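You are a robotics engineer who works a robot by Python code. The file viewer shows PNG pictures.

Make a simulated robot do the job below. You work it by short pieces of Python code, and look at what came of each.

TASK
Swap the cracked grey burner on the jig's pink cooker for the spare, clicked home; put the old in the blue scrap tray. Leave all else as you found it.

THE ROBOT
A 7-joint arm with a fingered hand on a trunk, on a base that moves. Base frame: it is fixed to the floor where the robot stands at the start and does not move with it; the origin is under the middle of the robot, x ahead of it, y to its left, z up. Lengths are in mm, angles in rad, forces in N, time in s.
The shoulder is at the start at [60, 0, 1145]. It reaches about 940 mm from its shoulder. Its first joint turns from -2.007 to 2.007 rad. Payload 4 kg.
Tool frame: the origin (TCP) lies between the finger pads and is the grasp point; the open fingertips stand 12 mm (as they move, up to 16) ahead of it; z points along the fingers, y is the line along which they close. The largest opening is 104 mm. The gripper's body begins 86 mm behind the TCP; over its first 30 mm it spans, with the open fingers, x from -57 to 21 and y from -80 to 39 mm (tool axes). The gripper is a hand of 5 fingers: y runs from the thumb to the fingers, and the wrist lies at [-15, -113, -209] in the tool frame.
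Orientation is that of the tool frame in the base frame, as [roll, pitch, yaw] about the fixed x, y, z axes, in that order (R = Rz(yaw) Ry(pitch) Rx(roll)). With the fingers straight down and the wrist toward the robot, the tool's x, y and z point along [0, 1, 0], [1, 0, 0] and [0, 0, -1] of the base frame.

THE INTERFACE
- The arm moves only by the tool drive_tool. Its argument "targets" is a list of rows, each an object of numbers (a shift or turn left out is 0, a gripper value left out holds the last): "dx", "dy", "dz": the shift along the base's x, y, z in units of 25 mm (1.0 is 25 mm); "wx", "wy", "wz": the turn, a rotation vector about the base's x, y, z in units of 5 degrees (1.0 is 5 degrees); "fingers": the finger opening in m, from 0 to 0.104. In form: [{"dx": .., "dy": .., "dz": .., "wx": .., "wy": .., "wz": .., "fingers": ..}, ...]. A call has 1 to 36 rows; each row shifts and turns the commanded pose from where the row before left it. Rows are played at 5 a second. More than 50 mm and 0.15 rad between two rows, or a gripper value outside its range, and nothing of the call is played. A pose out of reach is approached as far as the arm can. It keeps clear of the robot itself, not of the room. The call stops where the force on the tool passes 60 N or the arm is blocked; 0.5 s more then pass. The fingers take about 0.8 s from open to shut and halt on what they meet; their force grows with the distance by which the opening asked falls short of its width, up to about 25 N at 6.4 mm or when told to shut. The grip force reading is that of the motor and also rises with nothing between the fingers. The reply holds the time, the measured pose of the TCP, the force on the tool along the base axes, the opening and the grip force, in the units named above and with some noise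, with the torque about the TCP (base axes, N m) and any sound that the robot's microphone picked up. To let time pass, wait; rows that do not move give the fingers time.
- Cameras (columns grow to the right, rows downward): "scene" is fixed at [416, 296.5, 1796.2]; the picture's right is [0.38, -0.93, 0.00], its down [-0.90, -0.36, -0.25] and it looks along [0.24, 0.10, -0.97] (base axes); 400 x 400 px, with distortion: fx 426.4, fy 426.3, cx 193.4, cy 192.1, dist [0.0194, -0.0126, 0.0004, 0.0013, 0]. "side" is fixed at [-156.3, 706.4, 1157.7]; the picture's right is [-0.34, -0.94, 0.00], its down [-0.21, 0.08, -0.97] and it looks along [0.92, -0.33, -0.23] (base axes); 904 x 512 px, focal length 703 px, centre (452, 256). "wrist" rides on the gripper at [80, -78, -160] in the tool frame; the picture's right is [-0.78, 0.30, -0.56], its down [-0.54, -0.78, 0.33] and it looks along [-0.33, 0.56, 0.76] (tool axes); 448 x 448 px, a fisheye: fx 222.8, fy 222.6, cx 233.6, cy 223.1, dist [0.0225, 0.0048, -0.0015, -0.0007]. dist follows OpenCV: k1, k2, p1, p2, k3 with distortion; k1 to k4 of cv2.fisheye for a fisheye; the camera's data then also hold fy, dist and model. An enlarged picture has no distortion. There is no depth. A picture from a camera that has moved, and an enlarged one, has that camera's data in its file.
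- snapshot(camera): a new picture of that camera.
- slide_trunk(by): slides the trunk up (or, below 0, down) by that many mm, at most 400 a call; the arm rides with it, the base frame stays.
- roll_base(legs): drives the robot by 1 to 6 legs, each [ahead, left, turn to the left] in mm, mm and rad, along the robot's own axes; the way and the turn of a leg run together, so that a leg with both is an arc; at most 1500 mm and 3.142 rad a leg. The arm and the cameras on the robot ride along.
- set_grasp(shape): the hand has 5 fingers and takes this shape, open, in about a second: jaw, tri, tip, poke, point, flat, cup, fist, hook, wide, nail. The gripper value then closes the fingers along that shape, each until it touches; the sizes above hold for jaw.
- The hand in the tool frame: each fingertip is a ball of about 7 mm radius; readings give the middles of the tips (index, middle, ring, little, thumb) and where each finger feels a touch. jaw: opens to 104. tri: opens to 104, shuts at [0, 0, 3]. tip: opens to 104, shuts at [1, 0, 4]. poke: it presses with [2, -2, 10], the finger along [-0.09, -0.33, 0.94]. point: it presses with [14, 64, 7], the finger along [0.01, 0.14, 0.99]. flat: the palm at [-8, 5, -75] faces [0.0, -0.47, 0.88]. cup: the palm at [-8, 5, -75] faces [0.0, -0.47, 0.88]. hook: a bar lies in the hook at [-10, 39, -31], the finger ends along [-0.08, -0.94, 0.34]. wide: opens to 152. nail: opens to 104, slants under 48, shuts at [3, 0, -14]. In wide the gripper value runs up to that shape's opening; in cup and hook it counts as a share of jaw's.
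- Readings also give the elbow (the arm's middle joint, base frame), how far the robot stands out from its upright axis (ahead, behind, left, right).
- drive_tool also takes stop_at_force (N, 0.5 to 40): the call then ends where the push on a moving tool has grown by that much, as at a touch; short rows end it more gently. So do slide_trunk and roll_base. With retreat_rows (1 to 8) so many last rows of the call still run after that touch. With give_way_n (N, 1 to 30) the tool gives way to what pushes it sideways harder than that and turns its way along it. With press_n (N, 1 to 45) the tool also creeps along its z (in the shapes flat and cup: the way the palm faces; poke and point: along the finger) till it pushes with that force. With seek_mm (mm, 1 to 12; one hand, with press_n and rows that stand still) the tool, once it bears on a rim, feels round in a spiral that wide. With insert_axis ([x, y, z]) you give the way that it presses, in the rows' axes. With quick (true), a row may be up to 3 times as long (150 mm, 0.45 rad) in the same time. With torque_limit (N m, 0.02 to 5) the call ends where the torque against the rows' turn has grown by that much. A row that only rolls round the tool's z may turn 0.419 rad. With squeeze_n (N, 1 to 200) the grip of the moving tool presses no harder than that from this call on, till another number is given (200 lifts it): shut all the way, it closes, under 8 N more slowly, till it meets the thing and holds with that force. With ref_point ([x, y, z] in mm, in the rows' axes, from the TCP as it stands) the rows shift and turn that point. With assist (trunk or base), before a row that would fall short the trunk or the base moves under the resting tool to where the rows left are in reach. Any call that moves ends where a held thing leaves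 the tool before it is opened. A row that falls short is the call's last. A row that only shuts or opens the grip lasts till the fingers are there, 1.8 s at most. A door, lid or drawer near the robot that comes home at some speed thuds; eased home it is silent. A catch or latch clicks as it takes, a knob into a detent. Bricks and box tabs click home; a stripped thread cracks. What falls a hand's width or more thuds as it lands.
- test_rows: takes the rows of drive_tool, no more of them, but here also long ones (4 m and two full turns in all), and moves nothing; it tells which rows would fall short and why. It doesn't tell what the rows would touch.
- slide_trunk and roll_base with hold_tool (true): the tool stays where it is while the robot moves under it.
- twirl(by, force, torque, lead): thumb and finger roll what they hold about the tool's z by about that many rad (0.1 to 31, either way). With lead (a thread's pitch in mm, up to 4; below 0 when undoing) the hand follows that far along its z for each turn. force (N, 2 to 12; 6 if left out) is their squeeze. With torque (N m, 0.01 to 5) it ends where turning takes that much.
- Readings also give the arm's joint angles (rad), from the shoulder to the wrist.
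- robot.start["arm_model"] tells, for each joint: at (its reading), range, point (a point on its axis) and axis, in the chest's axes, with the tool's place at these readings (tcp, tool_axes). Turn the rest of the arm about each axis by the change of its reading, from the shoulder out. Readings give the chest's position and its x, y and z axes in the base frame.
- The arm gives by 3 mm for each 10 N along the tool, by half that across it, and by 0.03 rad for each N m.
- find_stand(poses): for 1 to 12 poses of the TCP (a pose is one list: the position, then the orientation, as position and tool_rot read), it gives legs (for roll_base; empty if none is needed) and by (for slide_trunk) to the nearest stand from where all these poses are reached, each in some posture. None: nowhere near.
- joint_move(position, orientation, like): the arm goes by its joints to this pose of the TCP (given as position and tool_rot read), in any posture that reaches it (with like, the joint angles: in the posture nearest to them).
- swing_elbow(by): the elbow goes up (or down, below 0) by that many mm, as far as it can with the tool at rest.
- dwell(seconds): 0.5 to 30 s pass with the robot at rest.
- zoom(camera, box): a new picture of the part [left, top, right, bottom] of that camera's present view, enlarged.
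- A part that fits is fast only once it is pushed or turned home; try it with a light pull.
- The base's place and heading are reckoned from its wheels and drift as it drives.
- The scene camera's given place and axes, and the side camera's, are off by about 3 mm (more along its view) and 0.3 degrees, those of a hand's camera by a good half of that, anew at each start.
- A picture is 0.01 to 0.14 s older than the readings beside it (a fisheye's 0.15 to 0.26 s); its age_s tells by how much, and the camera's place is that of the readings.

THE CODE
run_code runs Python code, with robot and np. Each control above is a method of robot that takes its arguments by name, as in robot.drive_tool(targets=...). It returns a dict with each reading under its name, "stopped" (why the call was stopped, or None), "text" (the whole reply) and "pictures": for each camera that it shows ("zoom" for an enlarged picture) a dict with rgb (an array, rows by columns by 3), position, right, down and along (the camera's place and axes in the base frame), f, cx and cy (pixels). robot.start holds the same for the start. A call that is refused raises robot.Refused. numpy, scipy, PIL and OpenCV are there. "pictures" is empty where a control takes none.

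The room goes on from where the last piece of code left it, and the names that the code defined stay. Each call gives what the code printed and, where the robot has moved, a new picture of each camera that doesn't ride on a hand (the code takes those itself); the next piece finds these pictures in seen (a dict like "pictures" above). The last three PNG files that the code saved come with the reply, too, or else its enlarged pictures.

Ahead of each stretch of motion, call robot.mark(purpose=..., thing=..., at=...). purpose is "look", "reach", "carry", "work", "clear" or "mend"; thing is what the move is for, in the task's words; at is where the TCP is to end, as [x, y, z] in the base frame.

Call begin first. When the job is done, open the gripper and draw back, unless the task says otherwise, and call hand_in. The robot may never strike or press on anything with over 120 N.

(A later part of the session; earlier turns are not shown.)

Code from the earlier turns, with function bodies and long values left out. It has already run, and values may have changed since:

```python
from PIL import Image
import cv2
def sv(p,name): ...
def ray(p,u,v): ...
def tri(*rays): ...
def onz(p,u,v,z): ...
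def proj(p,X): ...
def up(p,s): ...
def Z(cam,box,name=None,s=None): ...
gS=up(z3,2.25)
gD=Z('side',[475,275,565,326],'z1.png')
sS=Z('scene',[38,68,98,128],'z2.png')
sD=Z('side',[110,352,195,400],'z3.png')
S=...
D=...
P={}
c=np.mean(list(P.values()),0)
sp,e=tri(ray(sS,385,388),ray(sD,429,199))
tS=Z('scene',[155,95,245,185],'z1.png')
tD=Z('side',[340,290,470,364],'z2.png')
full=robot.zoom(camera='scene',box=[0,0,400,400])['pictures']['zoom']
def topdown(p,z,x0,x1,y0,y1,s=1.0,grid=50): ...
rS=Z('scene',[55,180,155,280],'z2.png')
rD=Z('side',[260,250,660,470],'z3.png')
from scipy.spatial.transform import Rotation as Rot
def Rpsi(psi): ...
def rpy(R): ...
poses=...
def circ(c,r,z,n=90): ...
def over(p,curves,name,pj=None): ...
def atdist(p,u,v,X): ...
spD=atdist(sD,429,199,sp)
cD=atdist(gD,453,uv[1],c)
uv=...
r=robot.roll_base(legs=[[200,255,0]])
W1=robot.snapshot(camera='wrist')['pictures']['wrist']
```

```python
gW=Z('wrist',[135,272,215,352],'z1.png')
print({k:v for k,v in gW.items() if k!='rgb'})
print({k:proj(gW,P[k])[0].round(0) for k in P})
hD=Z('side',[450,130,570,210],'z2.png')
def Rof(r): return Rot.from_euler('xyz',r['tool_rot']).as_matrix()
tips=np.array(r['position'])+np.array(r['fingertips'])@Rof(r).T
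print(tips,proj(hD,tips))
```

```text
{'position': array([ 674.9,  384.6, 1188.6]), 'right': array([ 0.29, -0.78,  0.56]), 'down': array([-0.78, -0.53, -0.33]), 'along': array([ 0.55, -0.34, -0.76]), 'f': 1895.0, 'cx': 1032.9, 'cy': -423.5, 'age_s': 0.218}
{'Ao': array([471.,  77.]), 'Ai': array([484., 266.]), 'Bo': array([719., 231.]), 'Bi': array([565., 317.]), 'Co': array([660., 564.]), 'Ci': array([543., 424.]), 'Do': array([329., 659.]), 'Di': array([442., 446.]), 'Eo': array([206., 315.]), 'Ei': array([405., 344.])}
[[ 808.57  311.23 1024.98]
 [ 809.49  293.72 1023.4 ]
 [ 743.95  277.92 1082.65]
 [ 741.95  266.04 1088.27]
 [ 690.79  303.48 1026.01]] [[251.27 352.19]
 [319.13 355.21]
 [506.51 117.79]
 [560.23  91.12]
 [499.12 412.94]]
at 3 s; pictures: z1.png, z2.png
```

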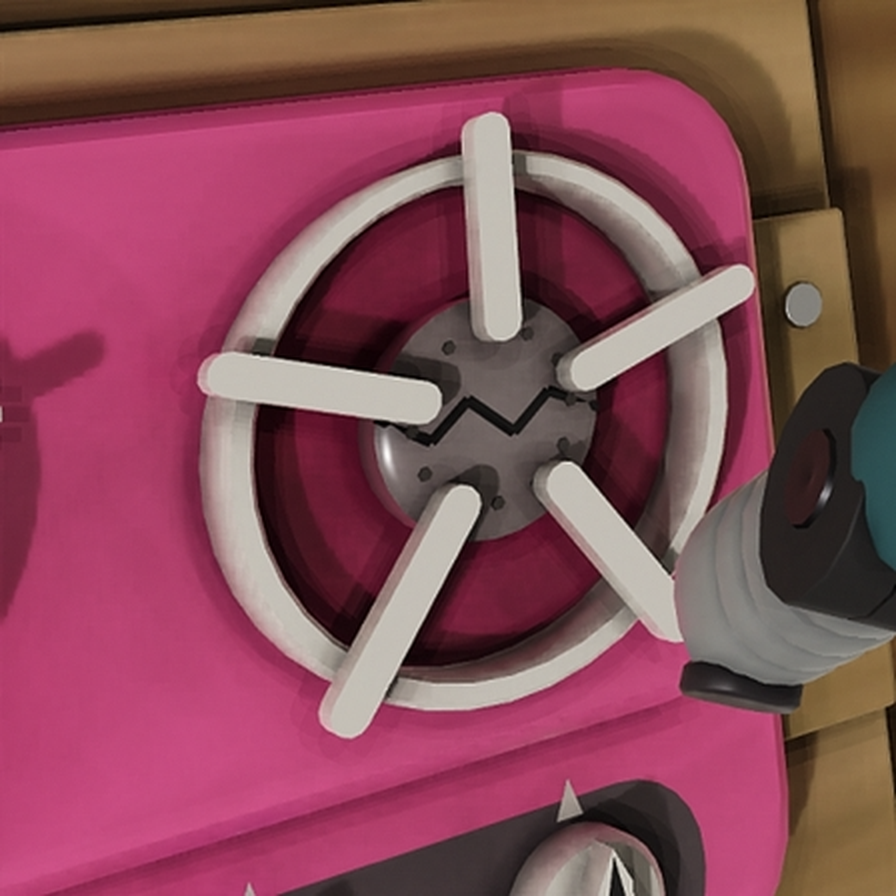

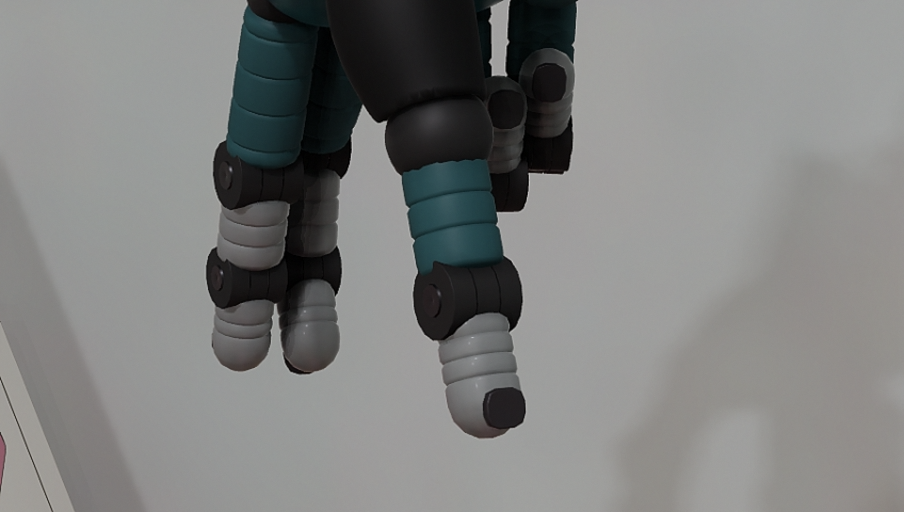

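```python
from scipy.optimize import least_squares
IDX=dict(A=0,B=-1,C=-2,D=2,E=1)
def gpts(q,keys):
    out=[]
    for k in keys:
        a=np.radians(q[3]+72*IDX[k[0]]);rr=43.4 if k[1]=='o' else 13.5
        out.append([q[0]+rr*np.cos(a),q[1]+rr*np.sin(a),q[2]])
    return np.array(out)
def fitg(p,pts,q0,zfix=None):
    keys=list(pts);uv=np.array([pts[k] for k in keys])
    def f(q):
        e=(proj(p,gpts(q,keys))-uv).ravel()
        return e if zfix is None else np.r_[e,100*(q[2]-zfix)]
    s=least_squares(f,q0);return s.x,np.abs(s.fun).max()
pw=dict(Ao=(491,130),Ai=(503,318),Bo=(738,281),Bi=(585,371),Ci=(565,480),Do=(347,719),Di=(463,503),Eo=(228,372),Ei=(423,401))
print(fitg(gW,pw,[718,285,875,31]));print(fitg(gW,pw,[718,285,875,31],873))
print(fitg(gS,S,[718,285,875,31]),fitg(gD,D,[718,285,875,31]))
# check of the wrist camera against the fingertips
def fproj(p,X):
    X=np.atleast_2d(X)-p['position'];c=np.stack([X@p['right'],X@p['down'],X@p['along']],-1)
    rr=np.hypot(c[:,0],c[:,1]);th=np.arctan2(rr,c[:,2]);k=p['dist']
    td=th*(1+k[0]*th**2+k[1]*th**4+k[2]*th**6+k[3]*th**8)
    return np.stack([p['cx']+p['f']*td*c[:,0]/rr,p['cy']+p['fy']*td*c[:,1]/rr],-1)
rr_=[robot.dwell] # not called
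tW=Z('wrist',[170,180,300,360])
im=tW['rgb'].copy()
for t in tips[[0,1,4]]:
    u,v=proj(tW,t)[0];d=(t-tW['position'])@tW['along'];cv2.circle(im,(int(u),int(v)),int(7*tW['f']/d),(0,255,0),1)
Image.fromarray(im).save('z1.png')
```

```text
(array([711.99, 278.96, 875.78,  30.64]), np.float64(4.6550597190907865))
(array([712.29, 278.09, 873.  ,  30.65]), np.float64(5.739971012360456))
(array([719.4 , 287.5 , 874.9 ,  31.11]), np.float64(3.7343927810277364)) (array([715.62, 283.83, 875.26,  30.93]), np.float64(3.819788468524962))
at 3 s; pictures: z1.png
```

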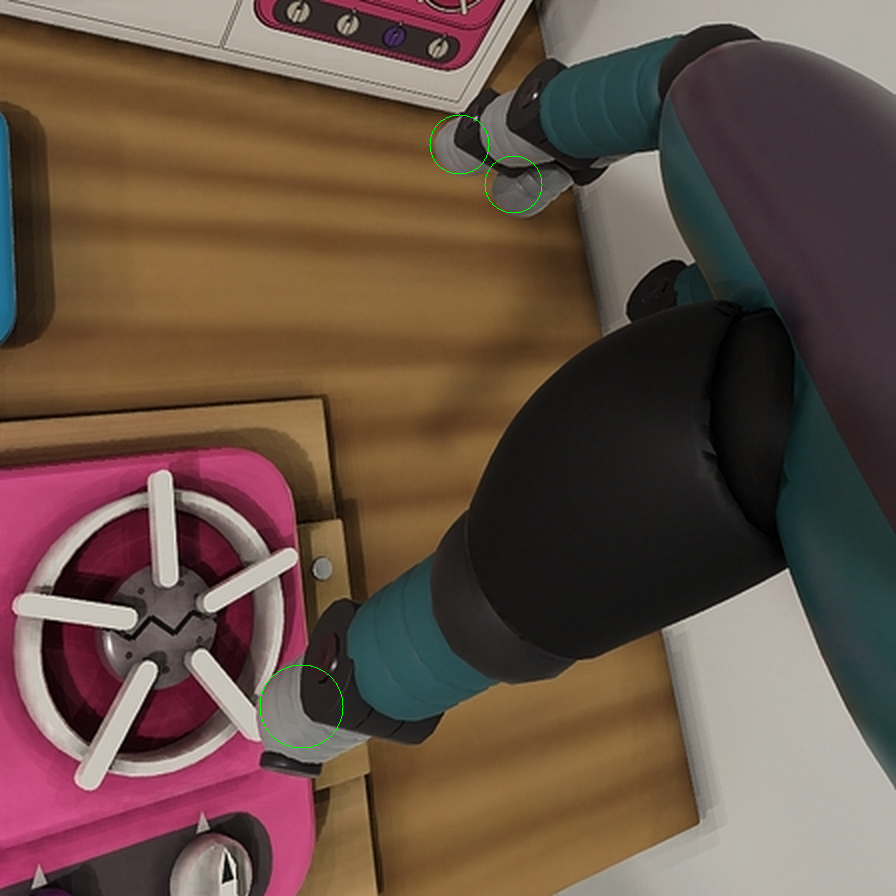

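```python
from scipy.interpolate import CubicSpline
last=r
def mkrows(way,psi=None,R=None,f=None,f0=None,step=30,n=None,ease=True,start=None):
    """rows along a smooth curve through the waypoints, turning and opening on the way"""
    s=start or last
    p0=np.array(s['position'],float);R0=Rof(s)
    pts=np.vstack([p0]+[np.array(w,float) for w in way])
    if len(pts)>2:
        # corner-rounded polyline (Chaikin)
        for _ in range(4):
            q=[pts[0]]
            for i,(a,b) in enumerate(zip(pts[:-1],pts[1:])):
                if i>0:q.append(.75*a+.25*b)
                if i<len(pts)-2:q.append(.25*a+.75*b)
            q.append(pts[-1]);pts=np.array(q)
    L=np.r_[0,np.cumsum(np.linalg.norm(np.diff(pts,axis=0),axis=1))]
    if psi is not None:R=Rpsi(psi)
    rv=np.zeros(3) if R is None else Rot.from_matrix(R@R0.T).as_rotvec()
    if n is None:n=int(max(2,np.ceil(L[-1]/step*(1.3 if ease else 1)),np.ceil(np.linalg.norm(rv)/0.09)))
    t=np.linspace(0,1,n+1)
    u=(0.35*t+0.65*(3*t**2-2*t**3)) if ease else t
    X=np.stack([np.interp(u*L[-1],L+np.arange(len(L))*1e-9,pts[:,i]) for i in range(3)],1)
    rows=[]
    for i in range(n):
        d=(X[i+1]-X[i])/25;w=np.degrees(rv*(u[i+1]-u[i]))/5
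        row=dict(dx=d[0],dy=d[1],dz=d[2],wx=w[0],wy=w[1],wz=w[2])
        if f is not None:row['fingers']=(f if f0 is None else f0+(f-f0)*u[i+1])/1000
        rows.append({k:float(v) for k,v in row.items()})
    return rows
def drive(rows,show=True,**kw):
    global last
    last=robot.drive_tool(targets=rows,**kw)
    if show:
        t=last['text'].split('\n')
        print('\n'.join(l for l in t if not l.startswith(('trunk travel','robot x','stands out','chest','shape'))));print('stopped:',last['stopped']);print()
    return last
def tipsW(s=None):
    s=s or last;return np.array(s['position'])+np.array(s['fingertips'])@Rof(s).T
G=np.array([712.2,278.6,874.5]);PSI=30.7
rows=mkrows([[G[0],G[1],945],[G[0],G[1],897]],psi=PSI,f=104)
print(len(rows),robot.test_rows(targets=rows)['text'])
drive(rows)
W2=robot.snapshot(camera='wrist')['pictures']['wrist']
gW2=Z('wrist',[160,180,300,350],'z1.png')
d2=Z('side',[450,230,600,330],'z2.png')
```

```text
7 every row is in reach
fingertips at the last pose, as now bent (base frame): [[758.0, 316.0, 894.0], [768.0, 301.0, 893.0], [719.0, 254.0, 952.0], [724.0, 243.0, 958.0], [661.0, 248.0, 895.0]]
clock: 5.7
position: [712.6, 277.4, 897.3]
tool_rot: [3.141, 0.001, 2.106]
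wrist_force: [-0.6, 0.2, 0.6]
wrist_torque: [0.02, 0.02, -0.03]
gripper_width: 101.9
grasp_force: 0.1
fingertips: [[8.6, 58.0, 2.7], [-8.9, 59.1, 4.3], [-25.4, -6.5, -54.7], [-37.3, -8.4, -60.3], [-0.3, -59.7, 2.1]]
joint angles: [0.642, 0.766, 0.621, 2.04, -0.764, -0.054, -0.042]
elbow: [454.5, 107.9, 1395.8]
joints allow a turn about the tool's z of: [4.189, -3.316]
stopped: None
at 6 s; pictures: scene, side, z1.png, z2.png
```

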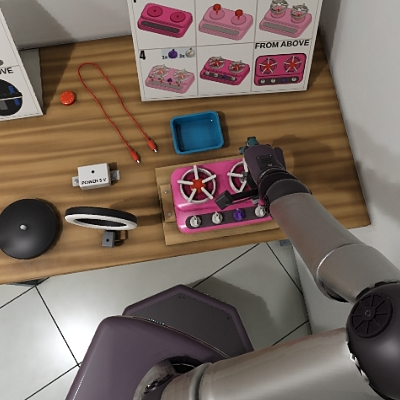

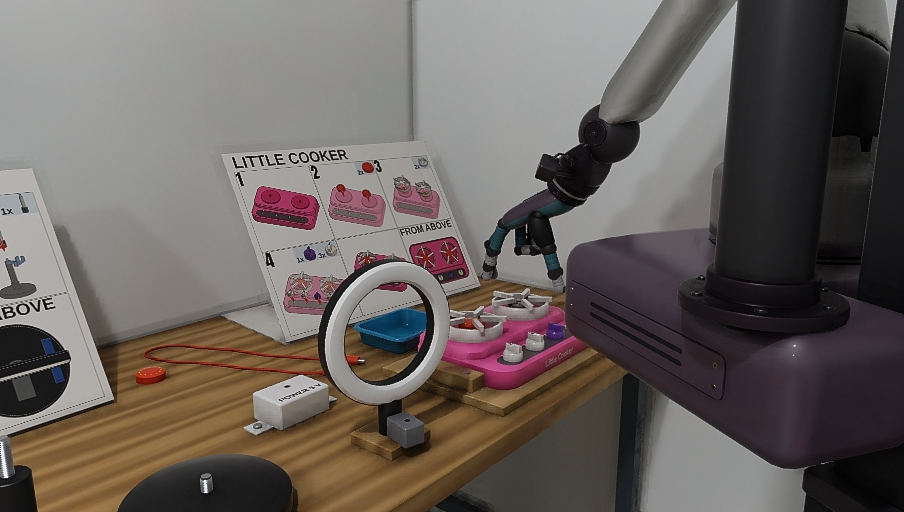

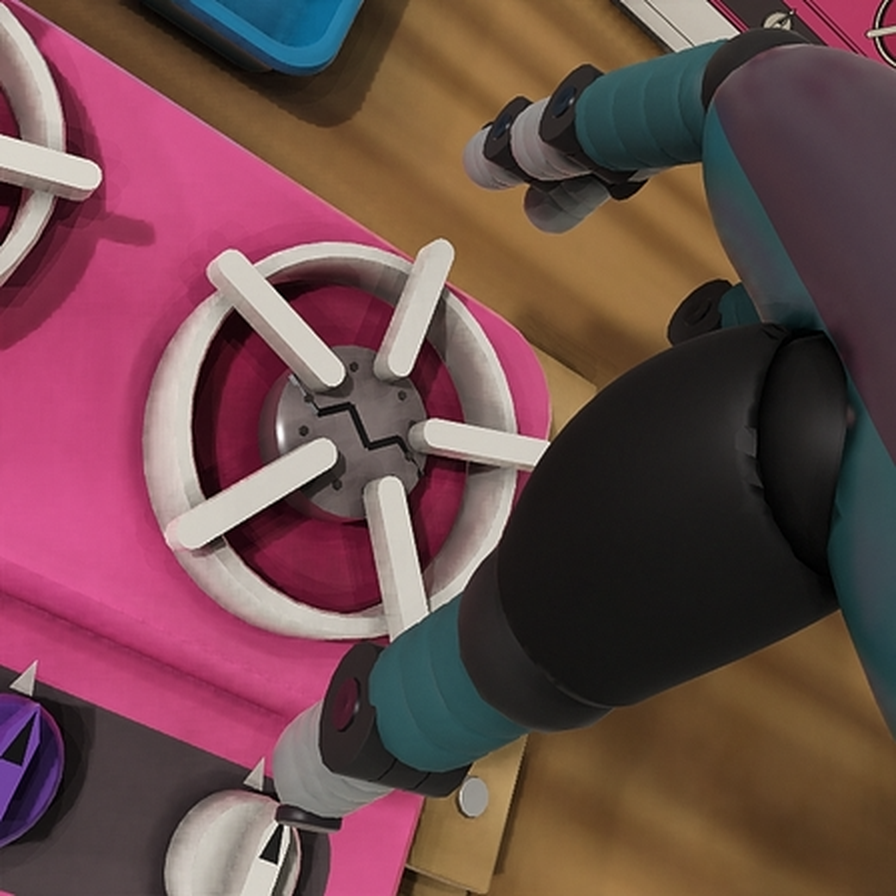

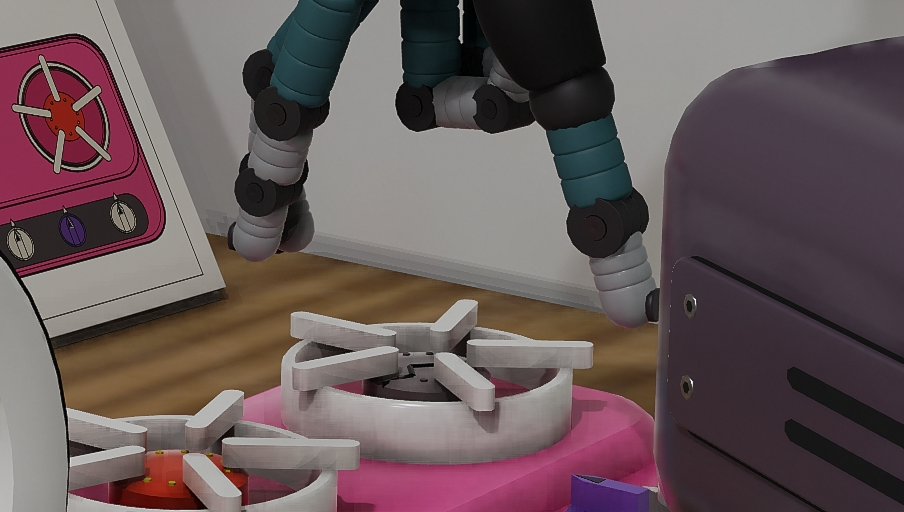

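```python
pw2=dict(Ao=(440,253),Ai=(401,364),Eo=(229,266),Ei=(329,371),Do=(186,533),Di=(319,456),Ci=(388,491),Bi=(437,435))
print(fitg(gW2,pw2,[712,278,875,31]));print(fitg(gW2,pw2,[712,278,875,31],873))
for k in pw2:
    if k in pw: print(k,tri(ray(gW,*pw[k]),ray(gW2,*pw2[k])))
T=tipsW();print(T,proj(d2,T))
```

```text
(array([711.96, 278.87, 872.92,  30.67]), np.float64(5.1601371993239695))
(array([711.92, 278.87, 873.  ,  30.66]), np.float64(5.114501417362646))
Ao (array([749.59, 300.44, 871.87]), [0.572933834314916, 0.5729338343148523])
Ai (array([724.56, 285.48, 872.97]), [0.1967974422078785, 0.1967974422078923])
Eo (array([702.77, 320.47, 872.07]), [0.33020629362203047, 0.3302062936220199])
Ei (array([709.05, 292.35, 873.58]), [0.5802956998464985, 0.5802956998463267])
Do (array([668.2 , 283.17, 874.84]), [0.2857017491509663, 0.28570174915093344])
Di (array([698.55, 279.53, 872.08]), [0.6796195504957159, 0.6796195504956212])
Ci (array([706.74, 265.99, 873.32]), [0.6754118976062615, 0.675411897606317])
Bi (array([722.31, 269.47, 874.15]), [0.007882909818055105, 0.007882909818002772])
[[758.11 314.38 894.63]
 [767.98 299.88 893.04]
 [719.91 252.27 952.02]
 [724.34 241.07 957.63]
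 [661.4  246.69 895.16]] [[267.37 246.98]
 [300.12 239.65]
 [529.79  60.5 ]
 [559.05  34.96]
 [642.97 309.86]]
at 6 s; pictures: none, as the robot has not moved
```

```python
G=np.array([712.0,278.9,873.0])
drive(mkrows([[G[0]+.3,G[1]+.2,866.5]],psi=PSI,n=4),stop_at_force=6)
if last['stopped'] is None:
    drive([dict(fingers=0.088),dict(fingers=0.070),dict(),dict()],squeeze_n=20)
print(tipsW())
gW3=Z('wrist',[160,180,300,350],'z1.png')
d3=Z('side',[465,255,585,330],'z2.png')
```

```text
clock: 7.4
position: [711.8, 278.7, 866.2]
tool_rot: [3.141, 0.001, 2.106]
wrist_force: [0.2, -0.3, 0.4]
wrist_torque: [-0.02, 0.02, 0.02]
gripper_width: 101.9
grasp_force: 0.0
fingertips: [[8.6, 58.0, 2.7], [-8.9, 59.1, 4.3], [-25.4, -6.5, -54.7], [-37.3, -8.4, -60.3], [-0.3, -59.7, 2.1]]
joint angles: [0.541, 0.82, 0.494, 2.028, -0.737, -0.15, -0.066]
elbow: [476.9, 122.5, 1379.4]
joints allow a turn about the tool's z of: [4.189, -3.316]
stopped: None

clock: 9.9
position: [711.7, 278.9, 866.1]
tool_rot: [3.141, 0.001, 2.106]
wrist_force: [0.9, 0.0, 0.1]
mean force: [0.46, 0.05, -0.06]
wrist_torque: [-0.03, 0.0, -0.02]
gripper_width: 75.2
grasp_force: 20.1
fingertips: [[8.7, 46.6, 3.2], [-8.5, 46.9, 3.5], [-24.7, -7.6, -63.5], [-36.3, -8.4, -68.8], [0.4, -41.7, 3.1]]
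touch: [[8.1, 41.6, 4.5], [-8.9, 42.6, 4.3], -, -, [1.4, -36.1, 3.3]]
joint angles: [0.539, 0.82, 0.492, 2.028, -0.735, -0.152, -0.066]
elbow: [477.0, 119.8, 1384.0]
joints allow a turn about the tool's z of: [4.189, -3.316]
stopped: None

[[747.35 310.15 862.92]
 [756.38 295.51 862.64]
 [717.7  253.81 929.62]
 [722.92 243.43 934.93]
 [675.63 257.97 862.97]]
at 10 s; pictures: scene, side, z1.png, z2.png
```

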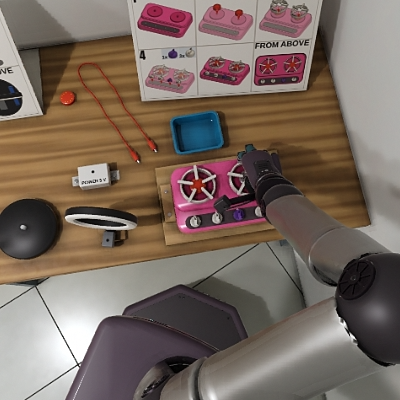

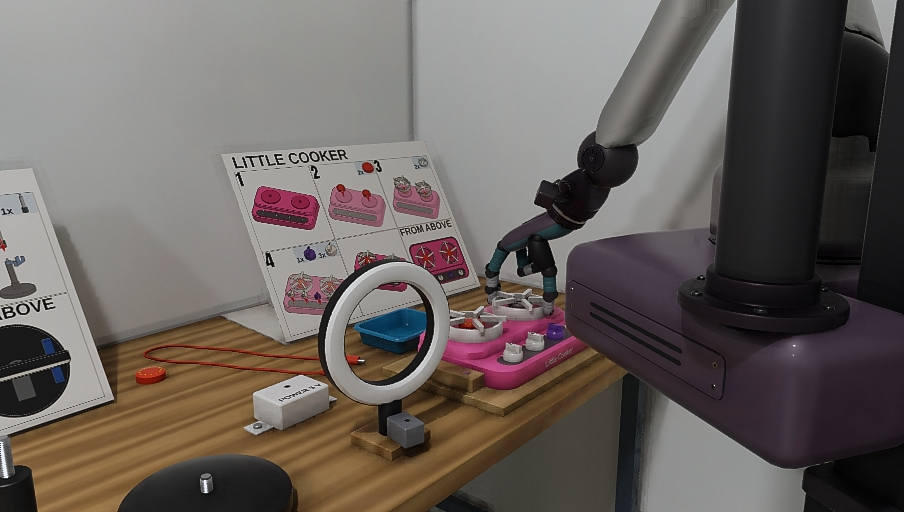

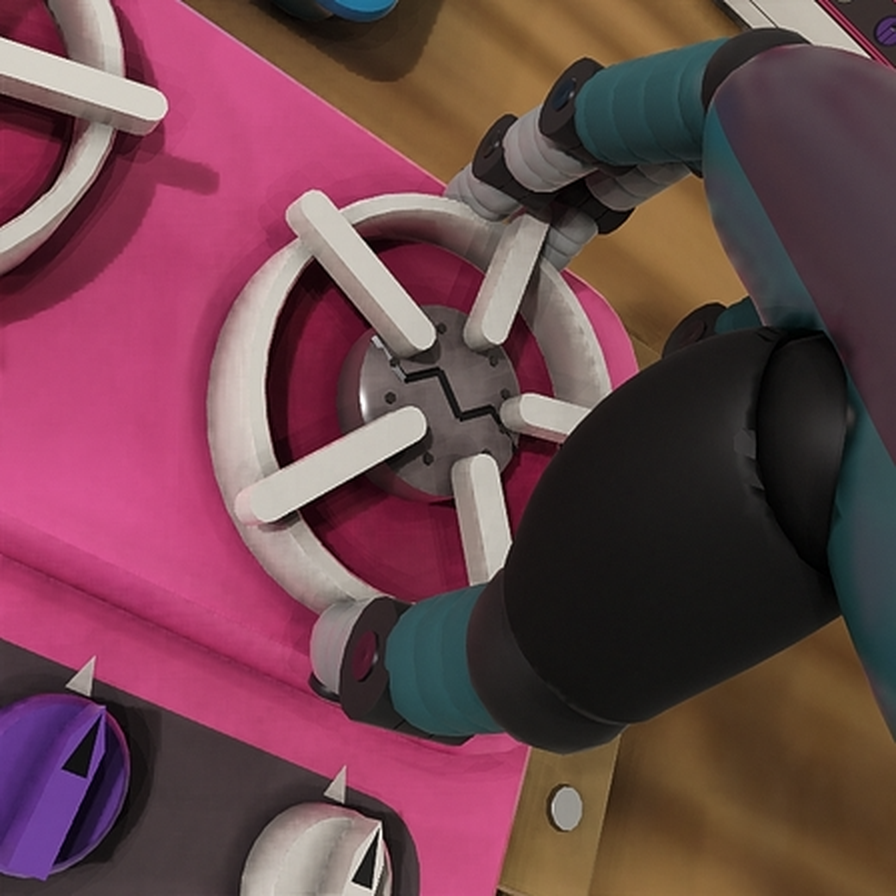

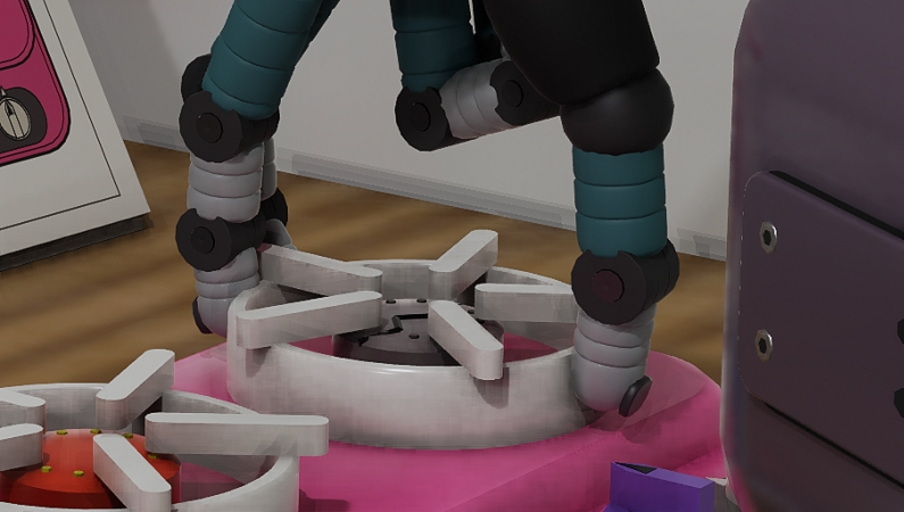

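```python
gpose=dict(last)
robot.mark(purpose='carry',thing='grate, set aside on the bench',at=[872,288,816])
drive([dict(dz=.08),dict(dz=.12),dict(dz=.2),dict(dz=.3),dict(dz=.5)],stop_at_force=25)
gW4=Z('wrist',[160,180,300,350],'z1.png')
d4=Z('side',[465,245,585,330],'z2.png')
W4=robot.snapshot(camera='wrist')['pictures']['wrist'];sv(up(W4,2),'z3.png')
```

```text
clock: 12.4
position: [710.9, 281.2, 896.6]
tool_rot: [3.141, 0.001, 2.106]
wrist_force: [0.7, 0.2, 0.5]
wrist_torque: [-0.02, 0.03, 0.0]
gripper_width: 75.3
grasp_force: 20.2
fingertips: [[8.7, 46.6, 3.2], [-8.5, 46.9, 3.5], [-24.7, -4.9, -64.8], [-37.2, -6.4, -70.0], [0.4, -41.7, 3.1]]
touch: [[8.3, 42.9, 3.9], [-8.3, 42.5, 4.1], -, -, [1.1, -37.7, 2.2]]
joint angles: [0.623, 0.759, 0.606, 2.046, -0.752, -0.063, -0.042]
elbow: [453.9, 112.3, 1399.9]
joints allow a turn about the tool's z of: [4.189, -3.316]
stopped: None
at 12 s; pictures: scene, side, z1.png, z2.png, z3.png
```

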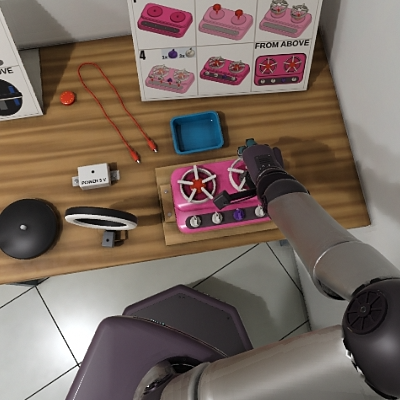

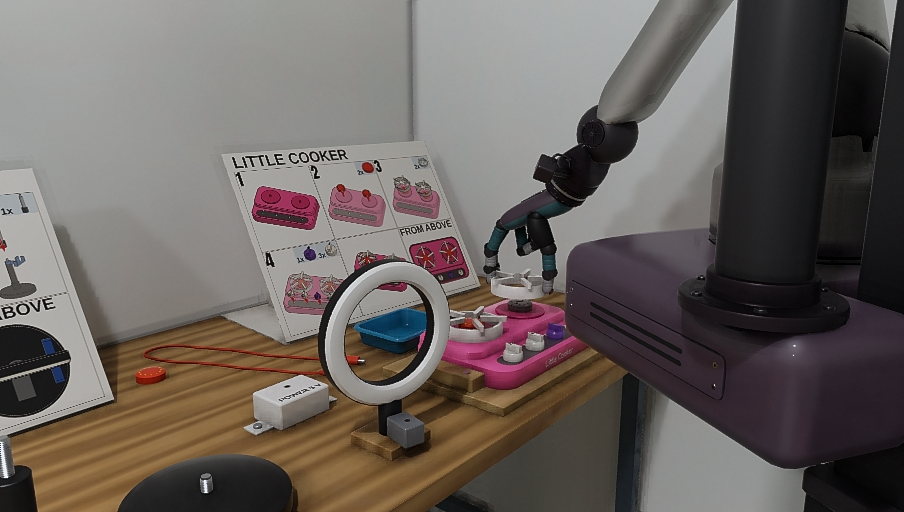

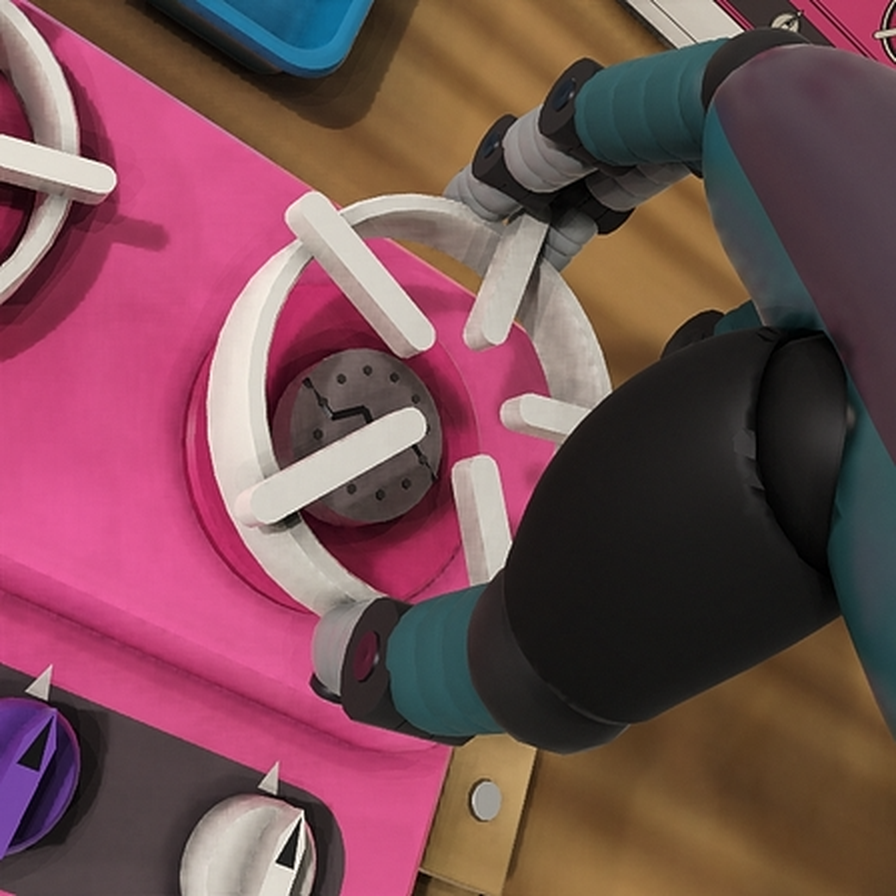

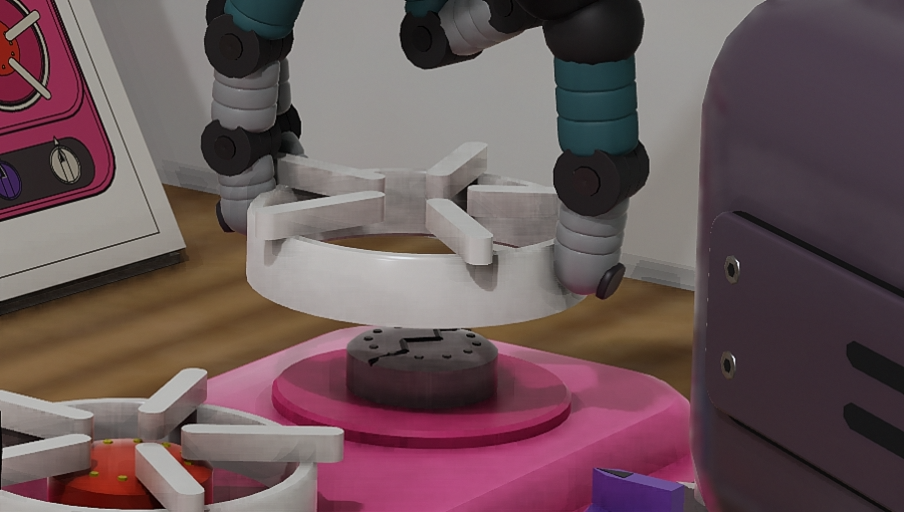

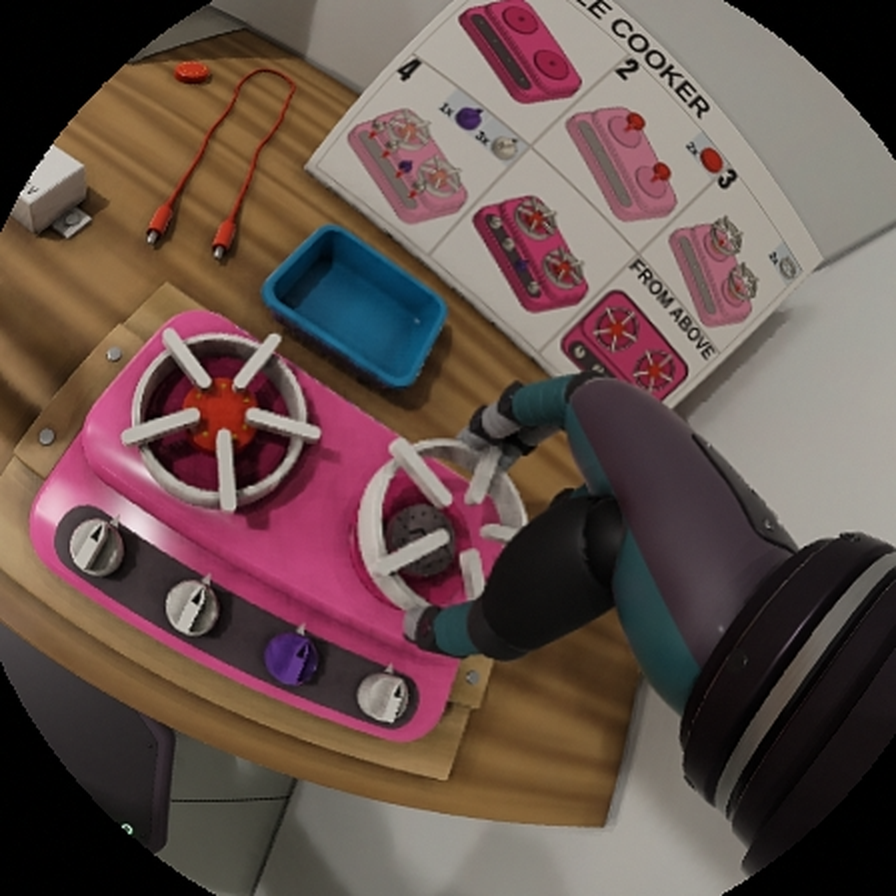

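```python
def fup(p,s):
    q=up(p,s);q['fy']=p['fy']*s;return q
PK=np.array([872.,288.])
a=np.radians(PSI);fw=np.array([np.cos(a),np.sin(a)])
over(fup(W1,2),[circ(PK,46,800.4),circ(PK+59*fw,12,800.4,30),circ(PK-59*fw,12,800.4,30),circ([789,434],18,802)],'z1.png',fproj)
rows=mkrows([[G[0]+20,G[1]+2,915],[PK[0],PK[1],915],[PK[0],PK[1],824]],psi=PSI,step=28)
print(len(rows),robot.test_rows(targets=rows)['text'])
X=np.array(last['position'])+np.cumsum([[q['dx'],q['dy'],q['dz']] for q in rows],0)*25;print(X)
```

```text
11 every row is in reach
fingertips at the last pose, as now bent (base frame): [[909.0, 319.0, 820.0], [917.0, 303.0, 820.0], [882.0, 263.0, 889.0], [887.0, 252.0, 894.0], [837.0, 266.0, 821.0]]
[[719.33 281.1  903.73]
 [734.93 281.37 910.7 ]
 [756.76 282.26 913.63]
 [782.21 283.46 914.8 ]
 [809.75 284.84 914.85]
 [837.64 286.26 910.93]
 [861.29 287.46 897.65]
 [870.59 287.93 874.29]
 [872.   288.   852.29]
 [872.   288.   835.04]
 [872.   288.   824.  ]]
at 12 s; pictures: scene, side, z1.png
```

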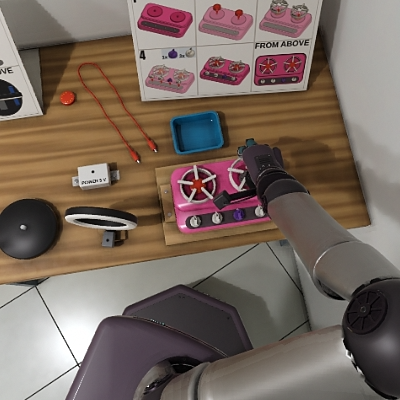

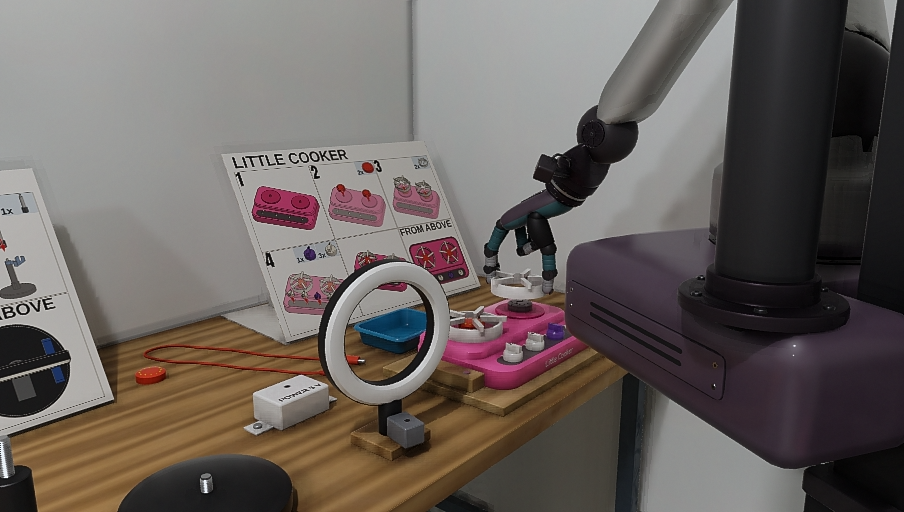

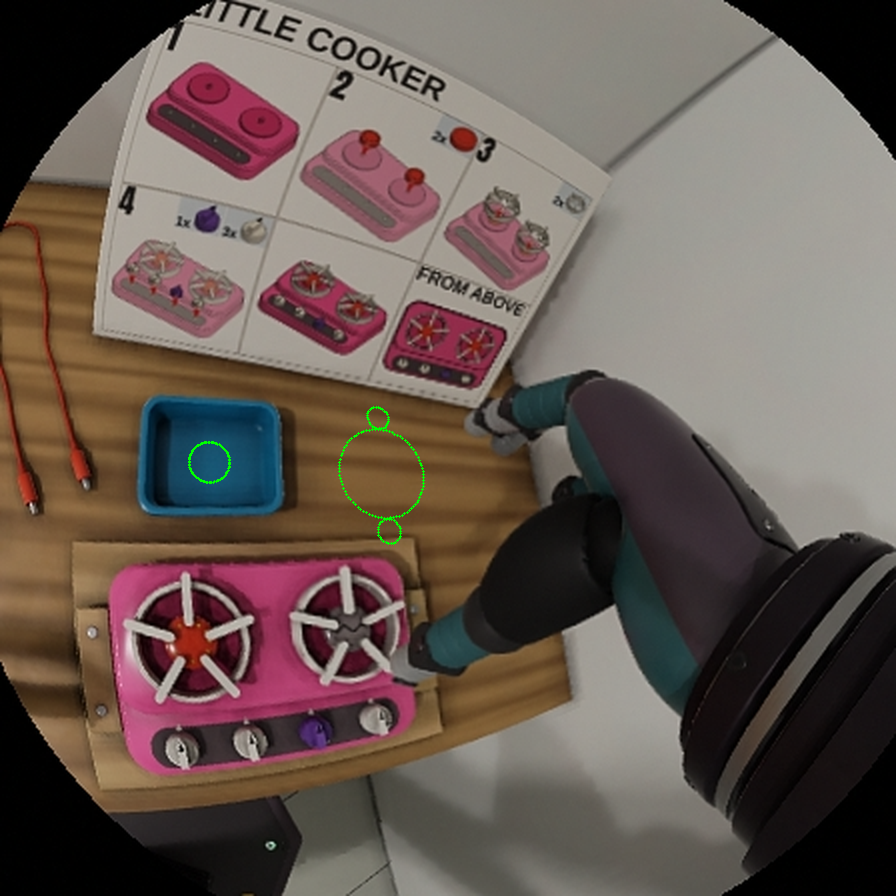

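```python
PK=np.array([878.,292.])
robot.mark(purpose='carry',thing='grate, set aside on the bench',at=[878,292,816])
drive(mkrows([[G[0]+20,G[1]+2,912],[PK[0],PK[1],912],[PK[0],PK[1],825]],psi=PSI,step=28))
drive([dict(dz=-.14)]*2+[dict(dz=-.08)]*4,stop_at_force=2.5)
p1=Z('wrist',[160,180,300,350],'z1.png')
```

```text
clock: 15.9
position: [879.9, 289.8, 824.1]
tool_rot: [3.138, -0.002, 2.107]
wrist_force: [-0.1, -0.4, -0.5]
wrist_torque: [-0.03, -0.01, -0.02]
gripper_width: 75.2
grasp_force: 19.9
fingertips: [[8.8, 46.3, 4.0], [-8.5, 46.9, 3.5], [-24.6, -3.9, -64.7], [-37.2, -6.4, -70.0], [1.0, -42.8, 4.3]]
touch: [[8.4, 41.9, 4.2], [-8.3, 42.0, 4.4], -, -, [0.9, -38.1, 3.1]]
joint angles: [0.504, 1.244, 0.724, 1.382, -0.834, 0.23, -0.148]
elbow: [547.3, 93.0, 1255.4]
joints allow a turn about the tool's z of: [2.793, -1.571]
stopped: None

clock: 17.5
position: [878.1, 291.8, 816.7]
tool_rot: [3.14, -0.002, 2.107]
wrist_force: [0.5, 0.5, 1.1]
wrist_torque: [-0.01, 0.06, -0.03]
gripper_width: 75.3
grasp_force: 19.6
fingertips: [[8.8, 46.3, 4.0], [-8.5, 46.9, 3.5], [-24.6, -3.9, -64.7], [-37.2, -6.4, -70.0], [-1.4, -42.3, 2.2]]
touch: [[8.4, 42.0, 3.7], [-8.7, 42.1, 4.2], -, -, [-0.4, -36.6, 2.6]]
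joint angles: [0.496, 1.258, 0.712, 1.374, -0.836, 0.222, -0.15]
elbow: [550.9, 94.0, 1251.6]
joints allow a turn about the tool's z of: [2.793, -1.571]
stopped in row 6: the force on the tool changed by as much as was asked; the commanded pose now lies on the row's line, as far along as the tool got
stopped: stopped in row 6: the force on the tool changed by as much as was asked; the commanded pose now lies on the row's line, as far along as the tool got
at 17 s; pictures: scene, side, z1.png
```

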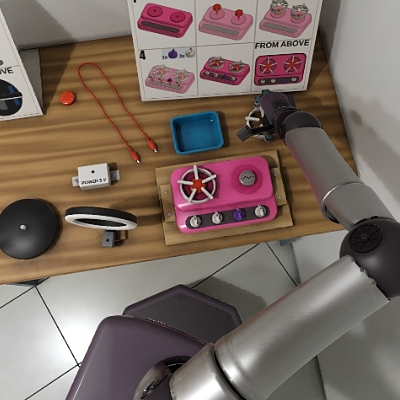

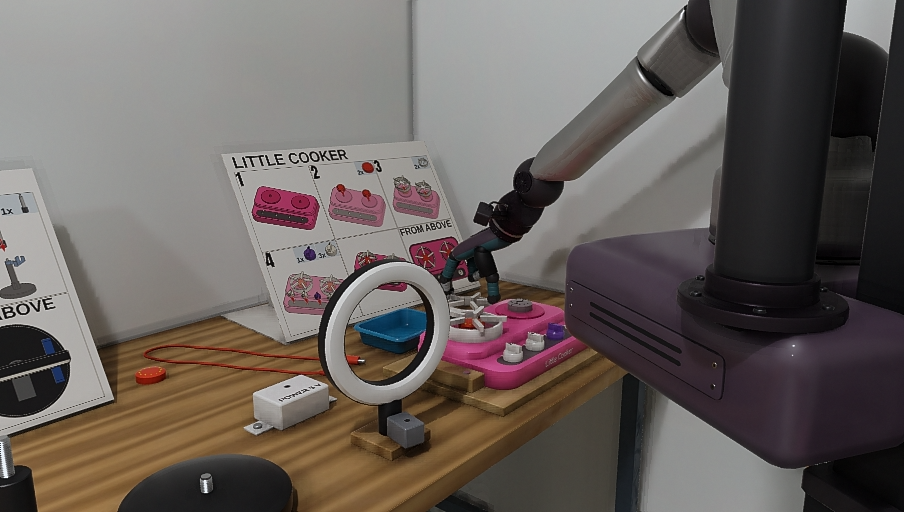

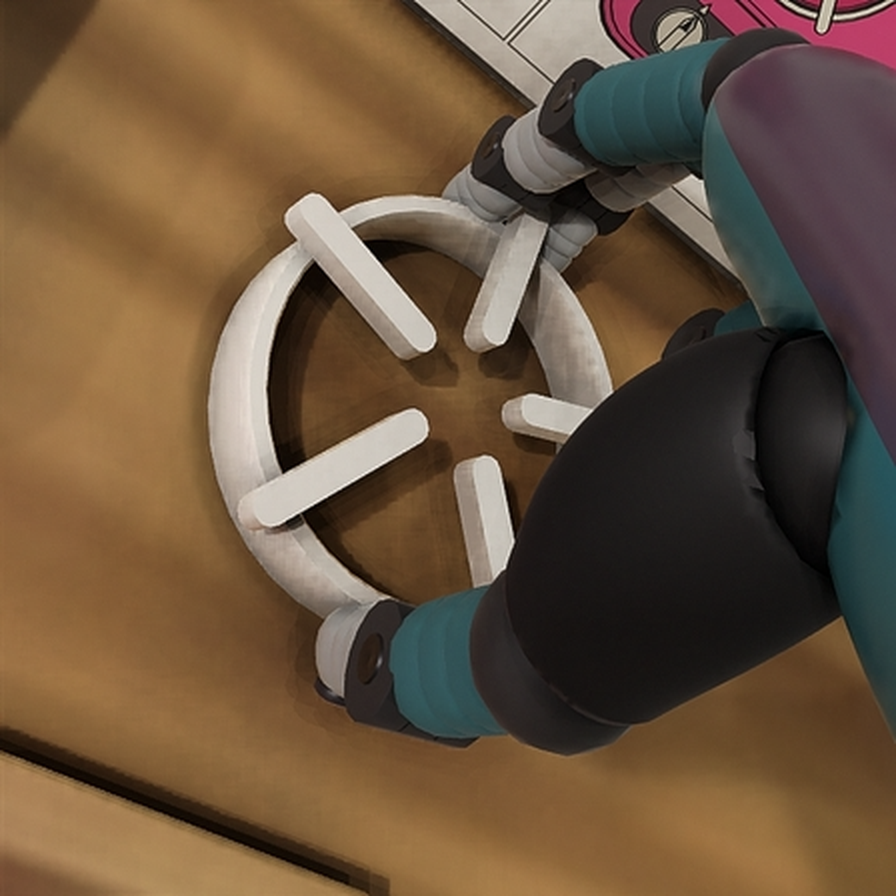

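```python
ppose=dict(last)
robot.mark(purpose='clear',thing='grate',at=[878,292,850])
drive([dict(fingers=0.086),dict(fingers=0.096)]+[dict(dz=.35),dict(dz=.9)],show=True)
robot.mark(purpose='reach',thing='cracked grey burner',at=[712,279,866])
drive(mkrows([[PK[0]-5,PK[1],915],[G[0]+5,G[1],915],[G[0],G[1],888]],psi=PSI,f=54,f0=96,step=30))
b1=Z('wrist',[180,220,270,310],'z1.png')
d5=Z('side',[475,260,575,325],'z2.png')
```

```text
clock: 19.7
position: [876.8, 287.9, 847.2]
tool_rot: [3.138, -0.002, 2.107]
wrist_force: [-1.8, -1.0, -0.6]
wrist_torque: [-0.02, 0.0, -0.03]
gripper_width: 96.9
grasp_force: 0.0
fingertips: [[8.2, 57.2, 2.8], [-9.9, 57.5, 3.3], [-25.6, -7.2, -55.3], [-37.3, -8.0, -62.2], [0.1, -56.8, 3.2]]
touch: [[2.3, 55.0, -0.3], [-4.5, 53.3, 0.1], -, -, -]
joint angles: [0.524, 1.197, 0.747, 1.412, -0.815, 0.257, -0.155]
elbow: [539.4, 91.8, 1273.9]
joints allow a turn about the tool's z of: [2.793, -1.571]
stopped: None

clock: 22.2
position: [712.9, 283.3, 886.4]
tool_rot: [-3.138, 0.0, 2.107]
wrist_force: [0.1, 0.3, 0.3]
wrist_torque: [0.0, -0.02, 0.04]
gripper_width: 53.9
grasp_force: 0.0
fingertips: [[8.1, 34.4, 3.5], [-8.7, 32.8, 3.4], [-25.1, -6.9, -56.1], [-36.2, -8.6, -60.6], [0.1, -34.9, 3.5]]
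joint angles: [0.586, 0.778, 0.567, 2.037, -0.737, -0.087, -0.052]
elbow: [464.2, 115.1, 1391.6]
joints allow a turn about the tool's z of: [4.189, -3.316]
stopped: None
at 22 s; pictures: scene, side, z1.png, z2.png
```

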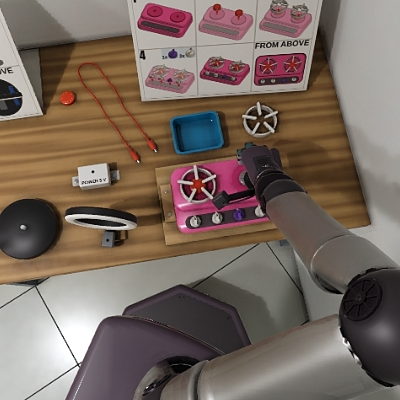

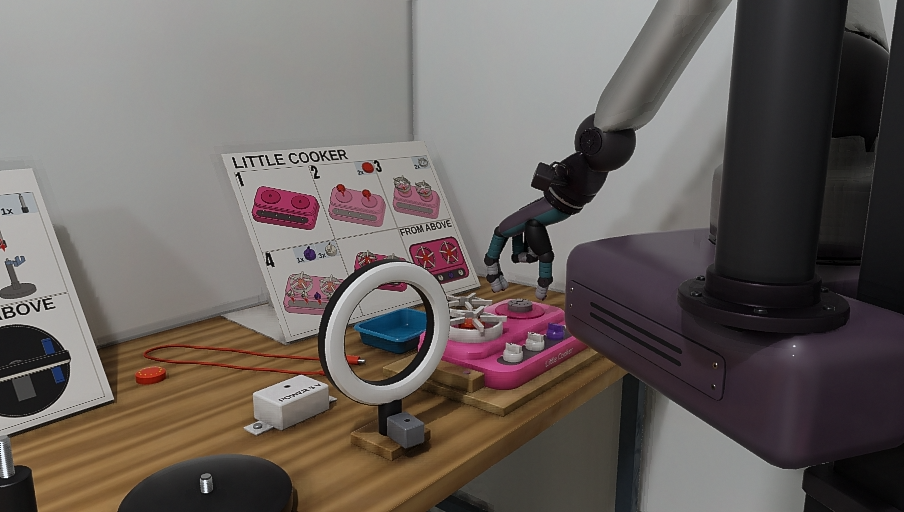

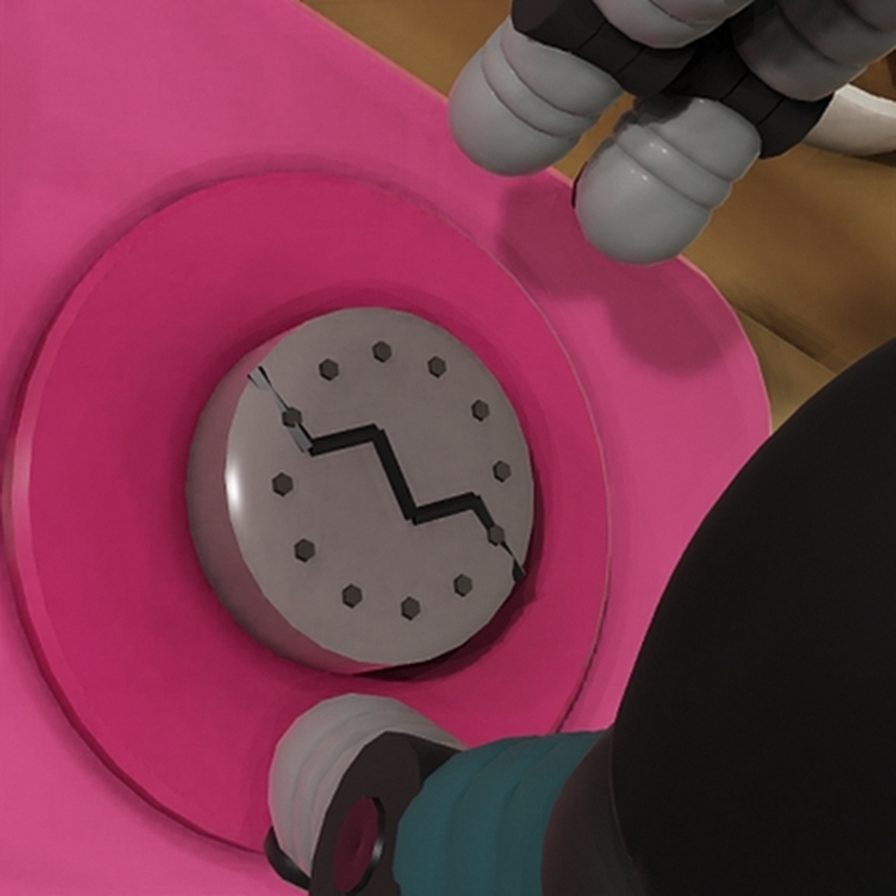

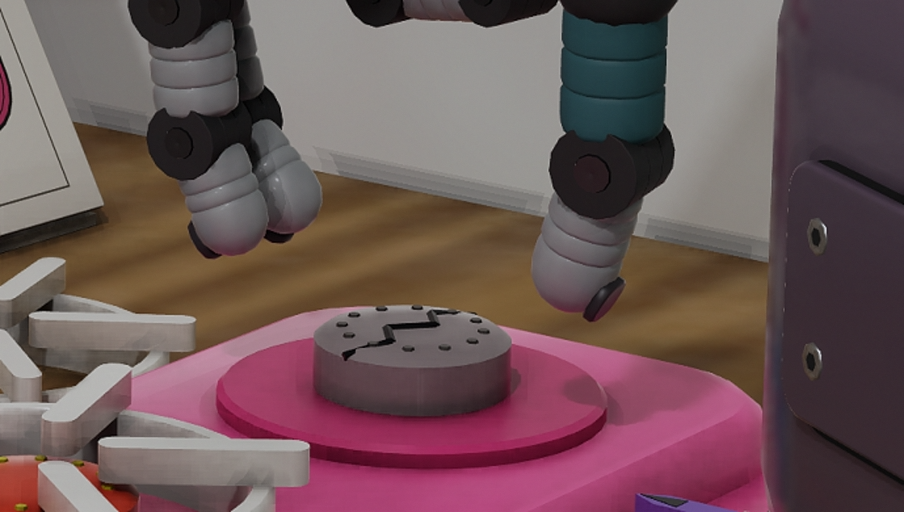

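```python
def fitdots(p,uv,q0,rad=None,zfix=None):
    uv=np.array(uv,float)
    def pts(q):
        a=np.radians(q[3]-30*np.arange(len(uv)));r_=q[4] if rad is None else rad
        return np.stack([q[0]+r_*np.cos(a),q[1]+r_*np.sin(a),np.full(len(uv),q[2])],1)
    def f(q):
        e=(proj(p,pts(q))-uv).ravel()
        e=np.r_[e,1e-3*(q[4]-13)]
        return e if zfix is None else np.r_[e,100*(q[2]-zfix)]
    best=min((least_squares(f,[*q0,a0,13]) for a0 in range(0,360,60)),key=lambda s:s.cost)
    return best.x,np.abs(best.fun).max()
spS=[(374,328),(409,329),(437,346),(452,374),(448,407),(428,434),(396,449),(361,448),(332,431),(317,403),(321,371),(342,344)]
spDd=[(424,162),(482,158),(526,165),(545,182),(533,203),(493,224),(435,238),(375,242),(331,234),(313,217),(326,196),(367,176)]
print(fitdots(sS,spS,sp,zfix=814),fitdots(sD,spDd,sp,zfix=813.6))
bd=[(381,351),(437,367),(480,410),(502,470),(496,535),(463,584),(410,607),(351,595),(304,550),(282,483),(291,417),(329,369)]
print(fitdots(b1,bd,[712,279,864],rad=12.96));print(fitdots(b1,bd,[712,279,864],zfix=864.5))
pS=Z('scene',[228,88,294,154],'z1.png')
over(b1,[circ([712,279],18,862.5),circ([712,279],18,853.5),circ([712,279],35,853.5)],'z2.png')
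```

```text
(array([764.79, 782.53, 814.  ,  35.5 ,  12.88]), np.float64(0.7978312499601543)) (array([764.29, 778.6 , 813.6 , 365.29,  12.87]), np.float64(0.8865617682279208))
(array([717.06, 279.7 , 863.5 ,  60.84,  13.  ]), np.float64(0.8081561906672619))
(array([716.47, 279.87, 864.5 ,  60.84,  12.89]), np.float64(0.8081561517493583))
at 22 s; pictures: z1.png, z2.png
```

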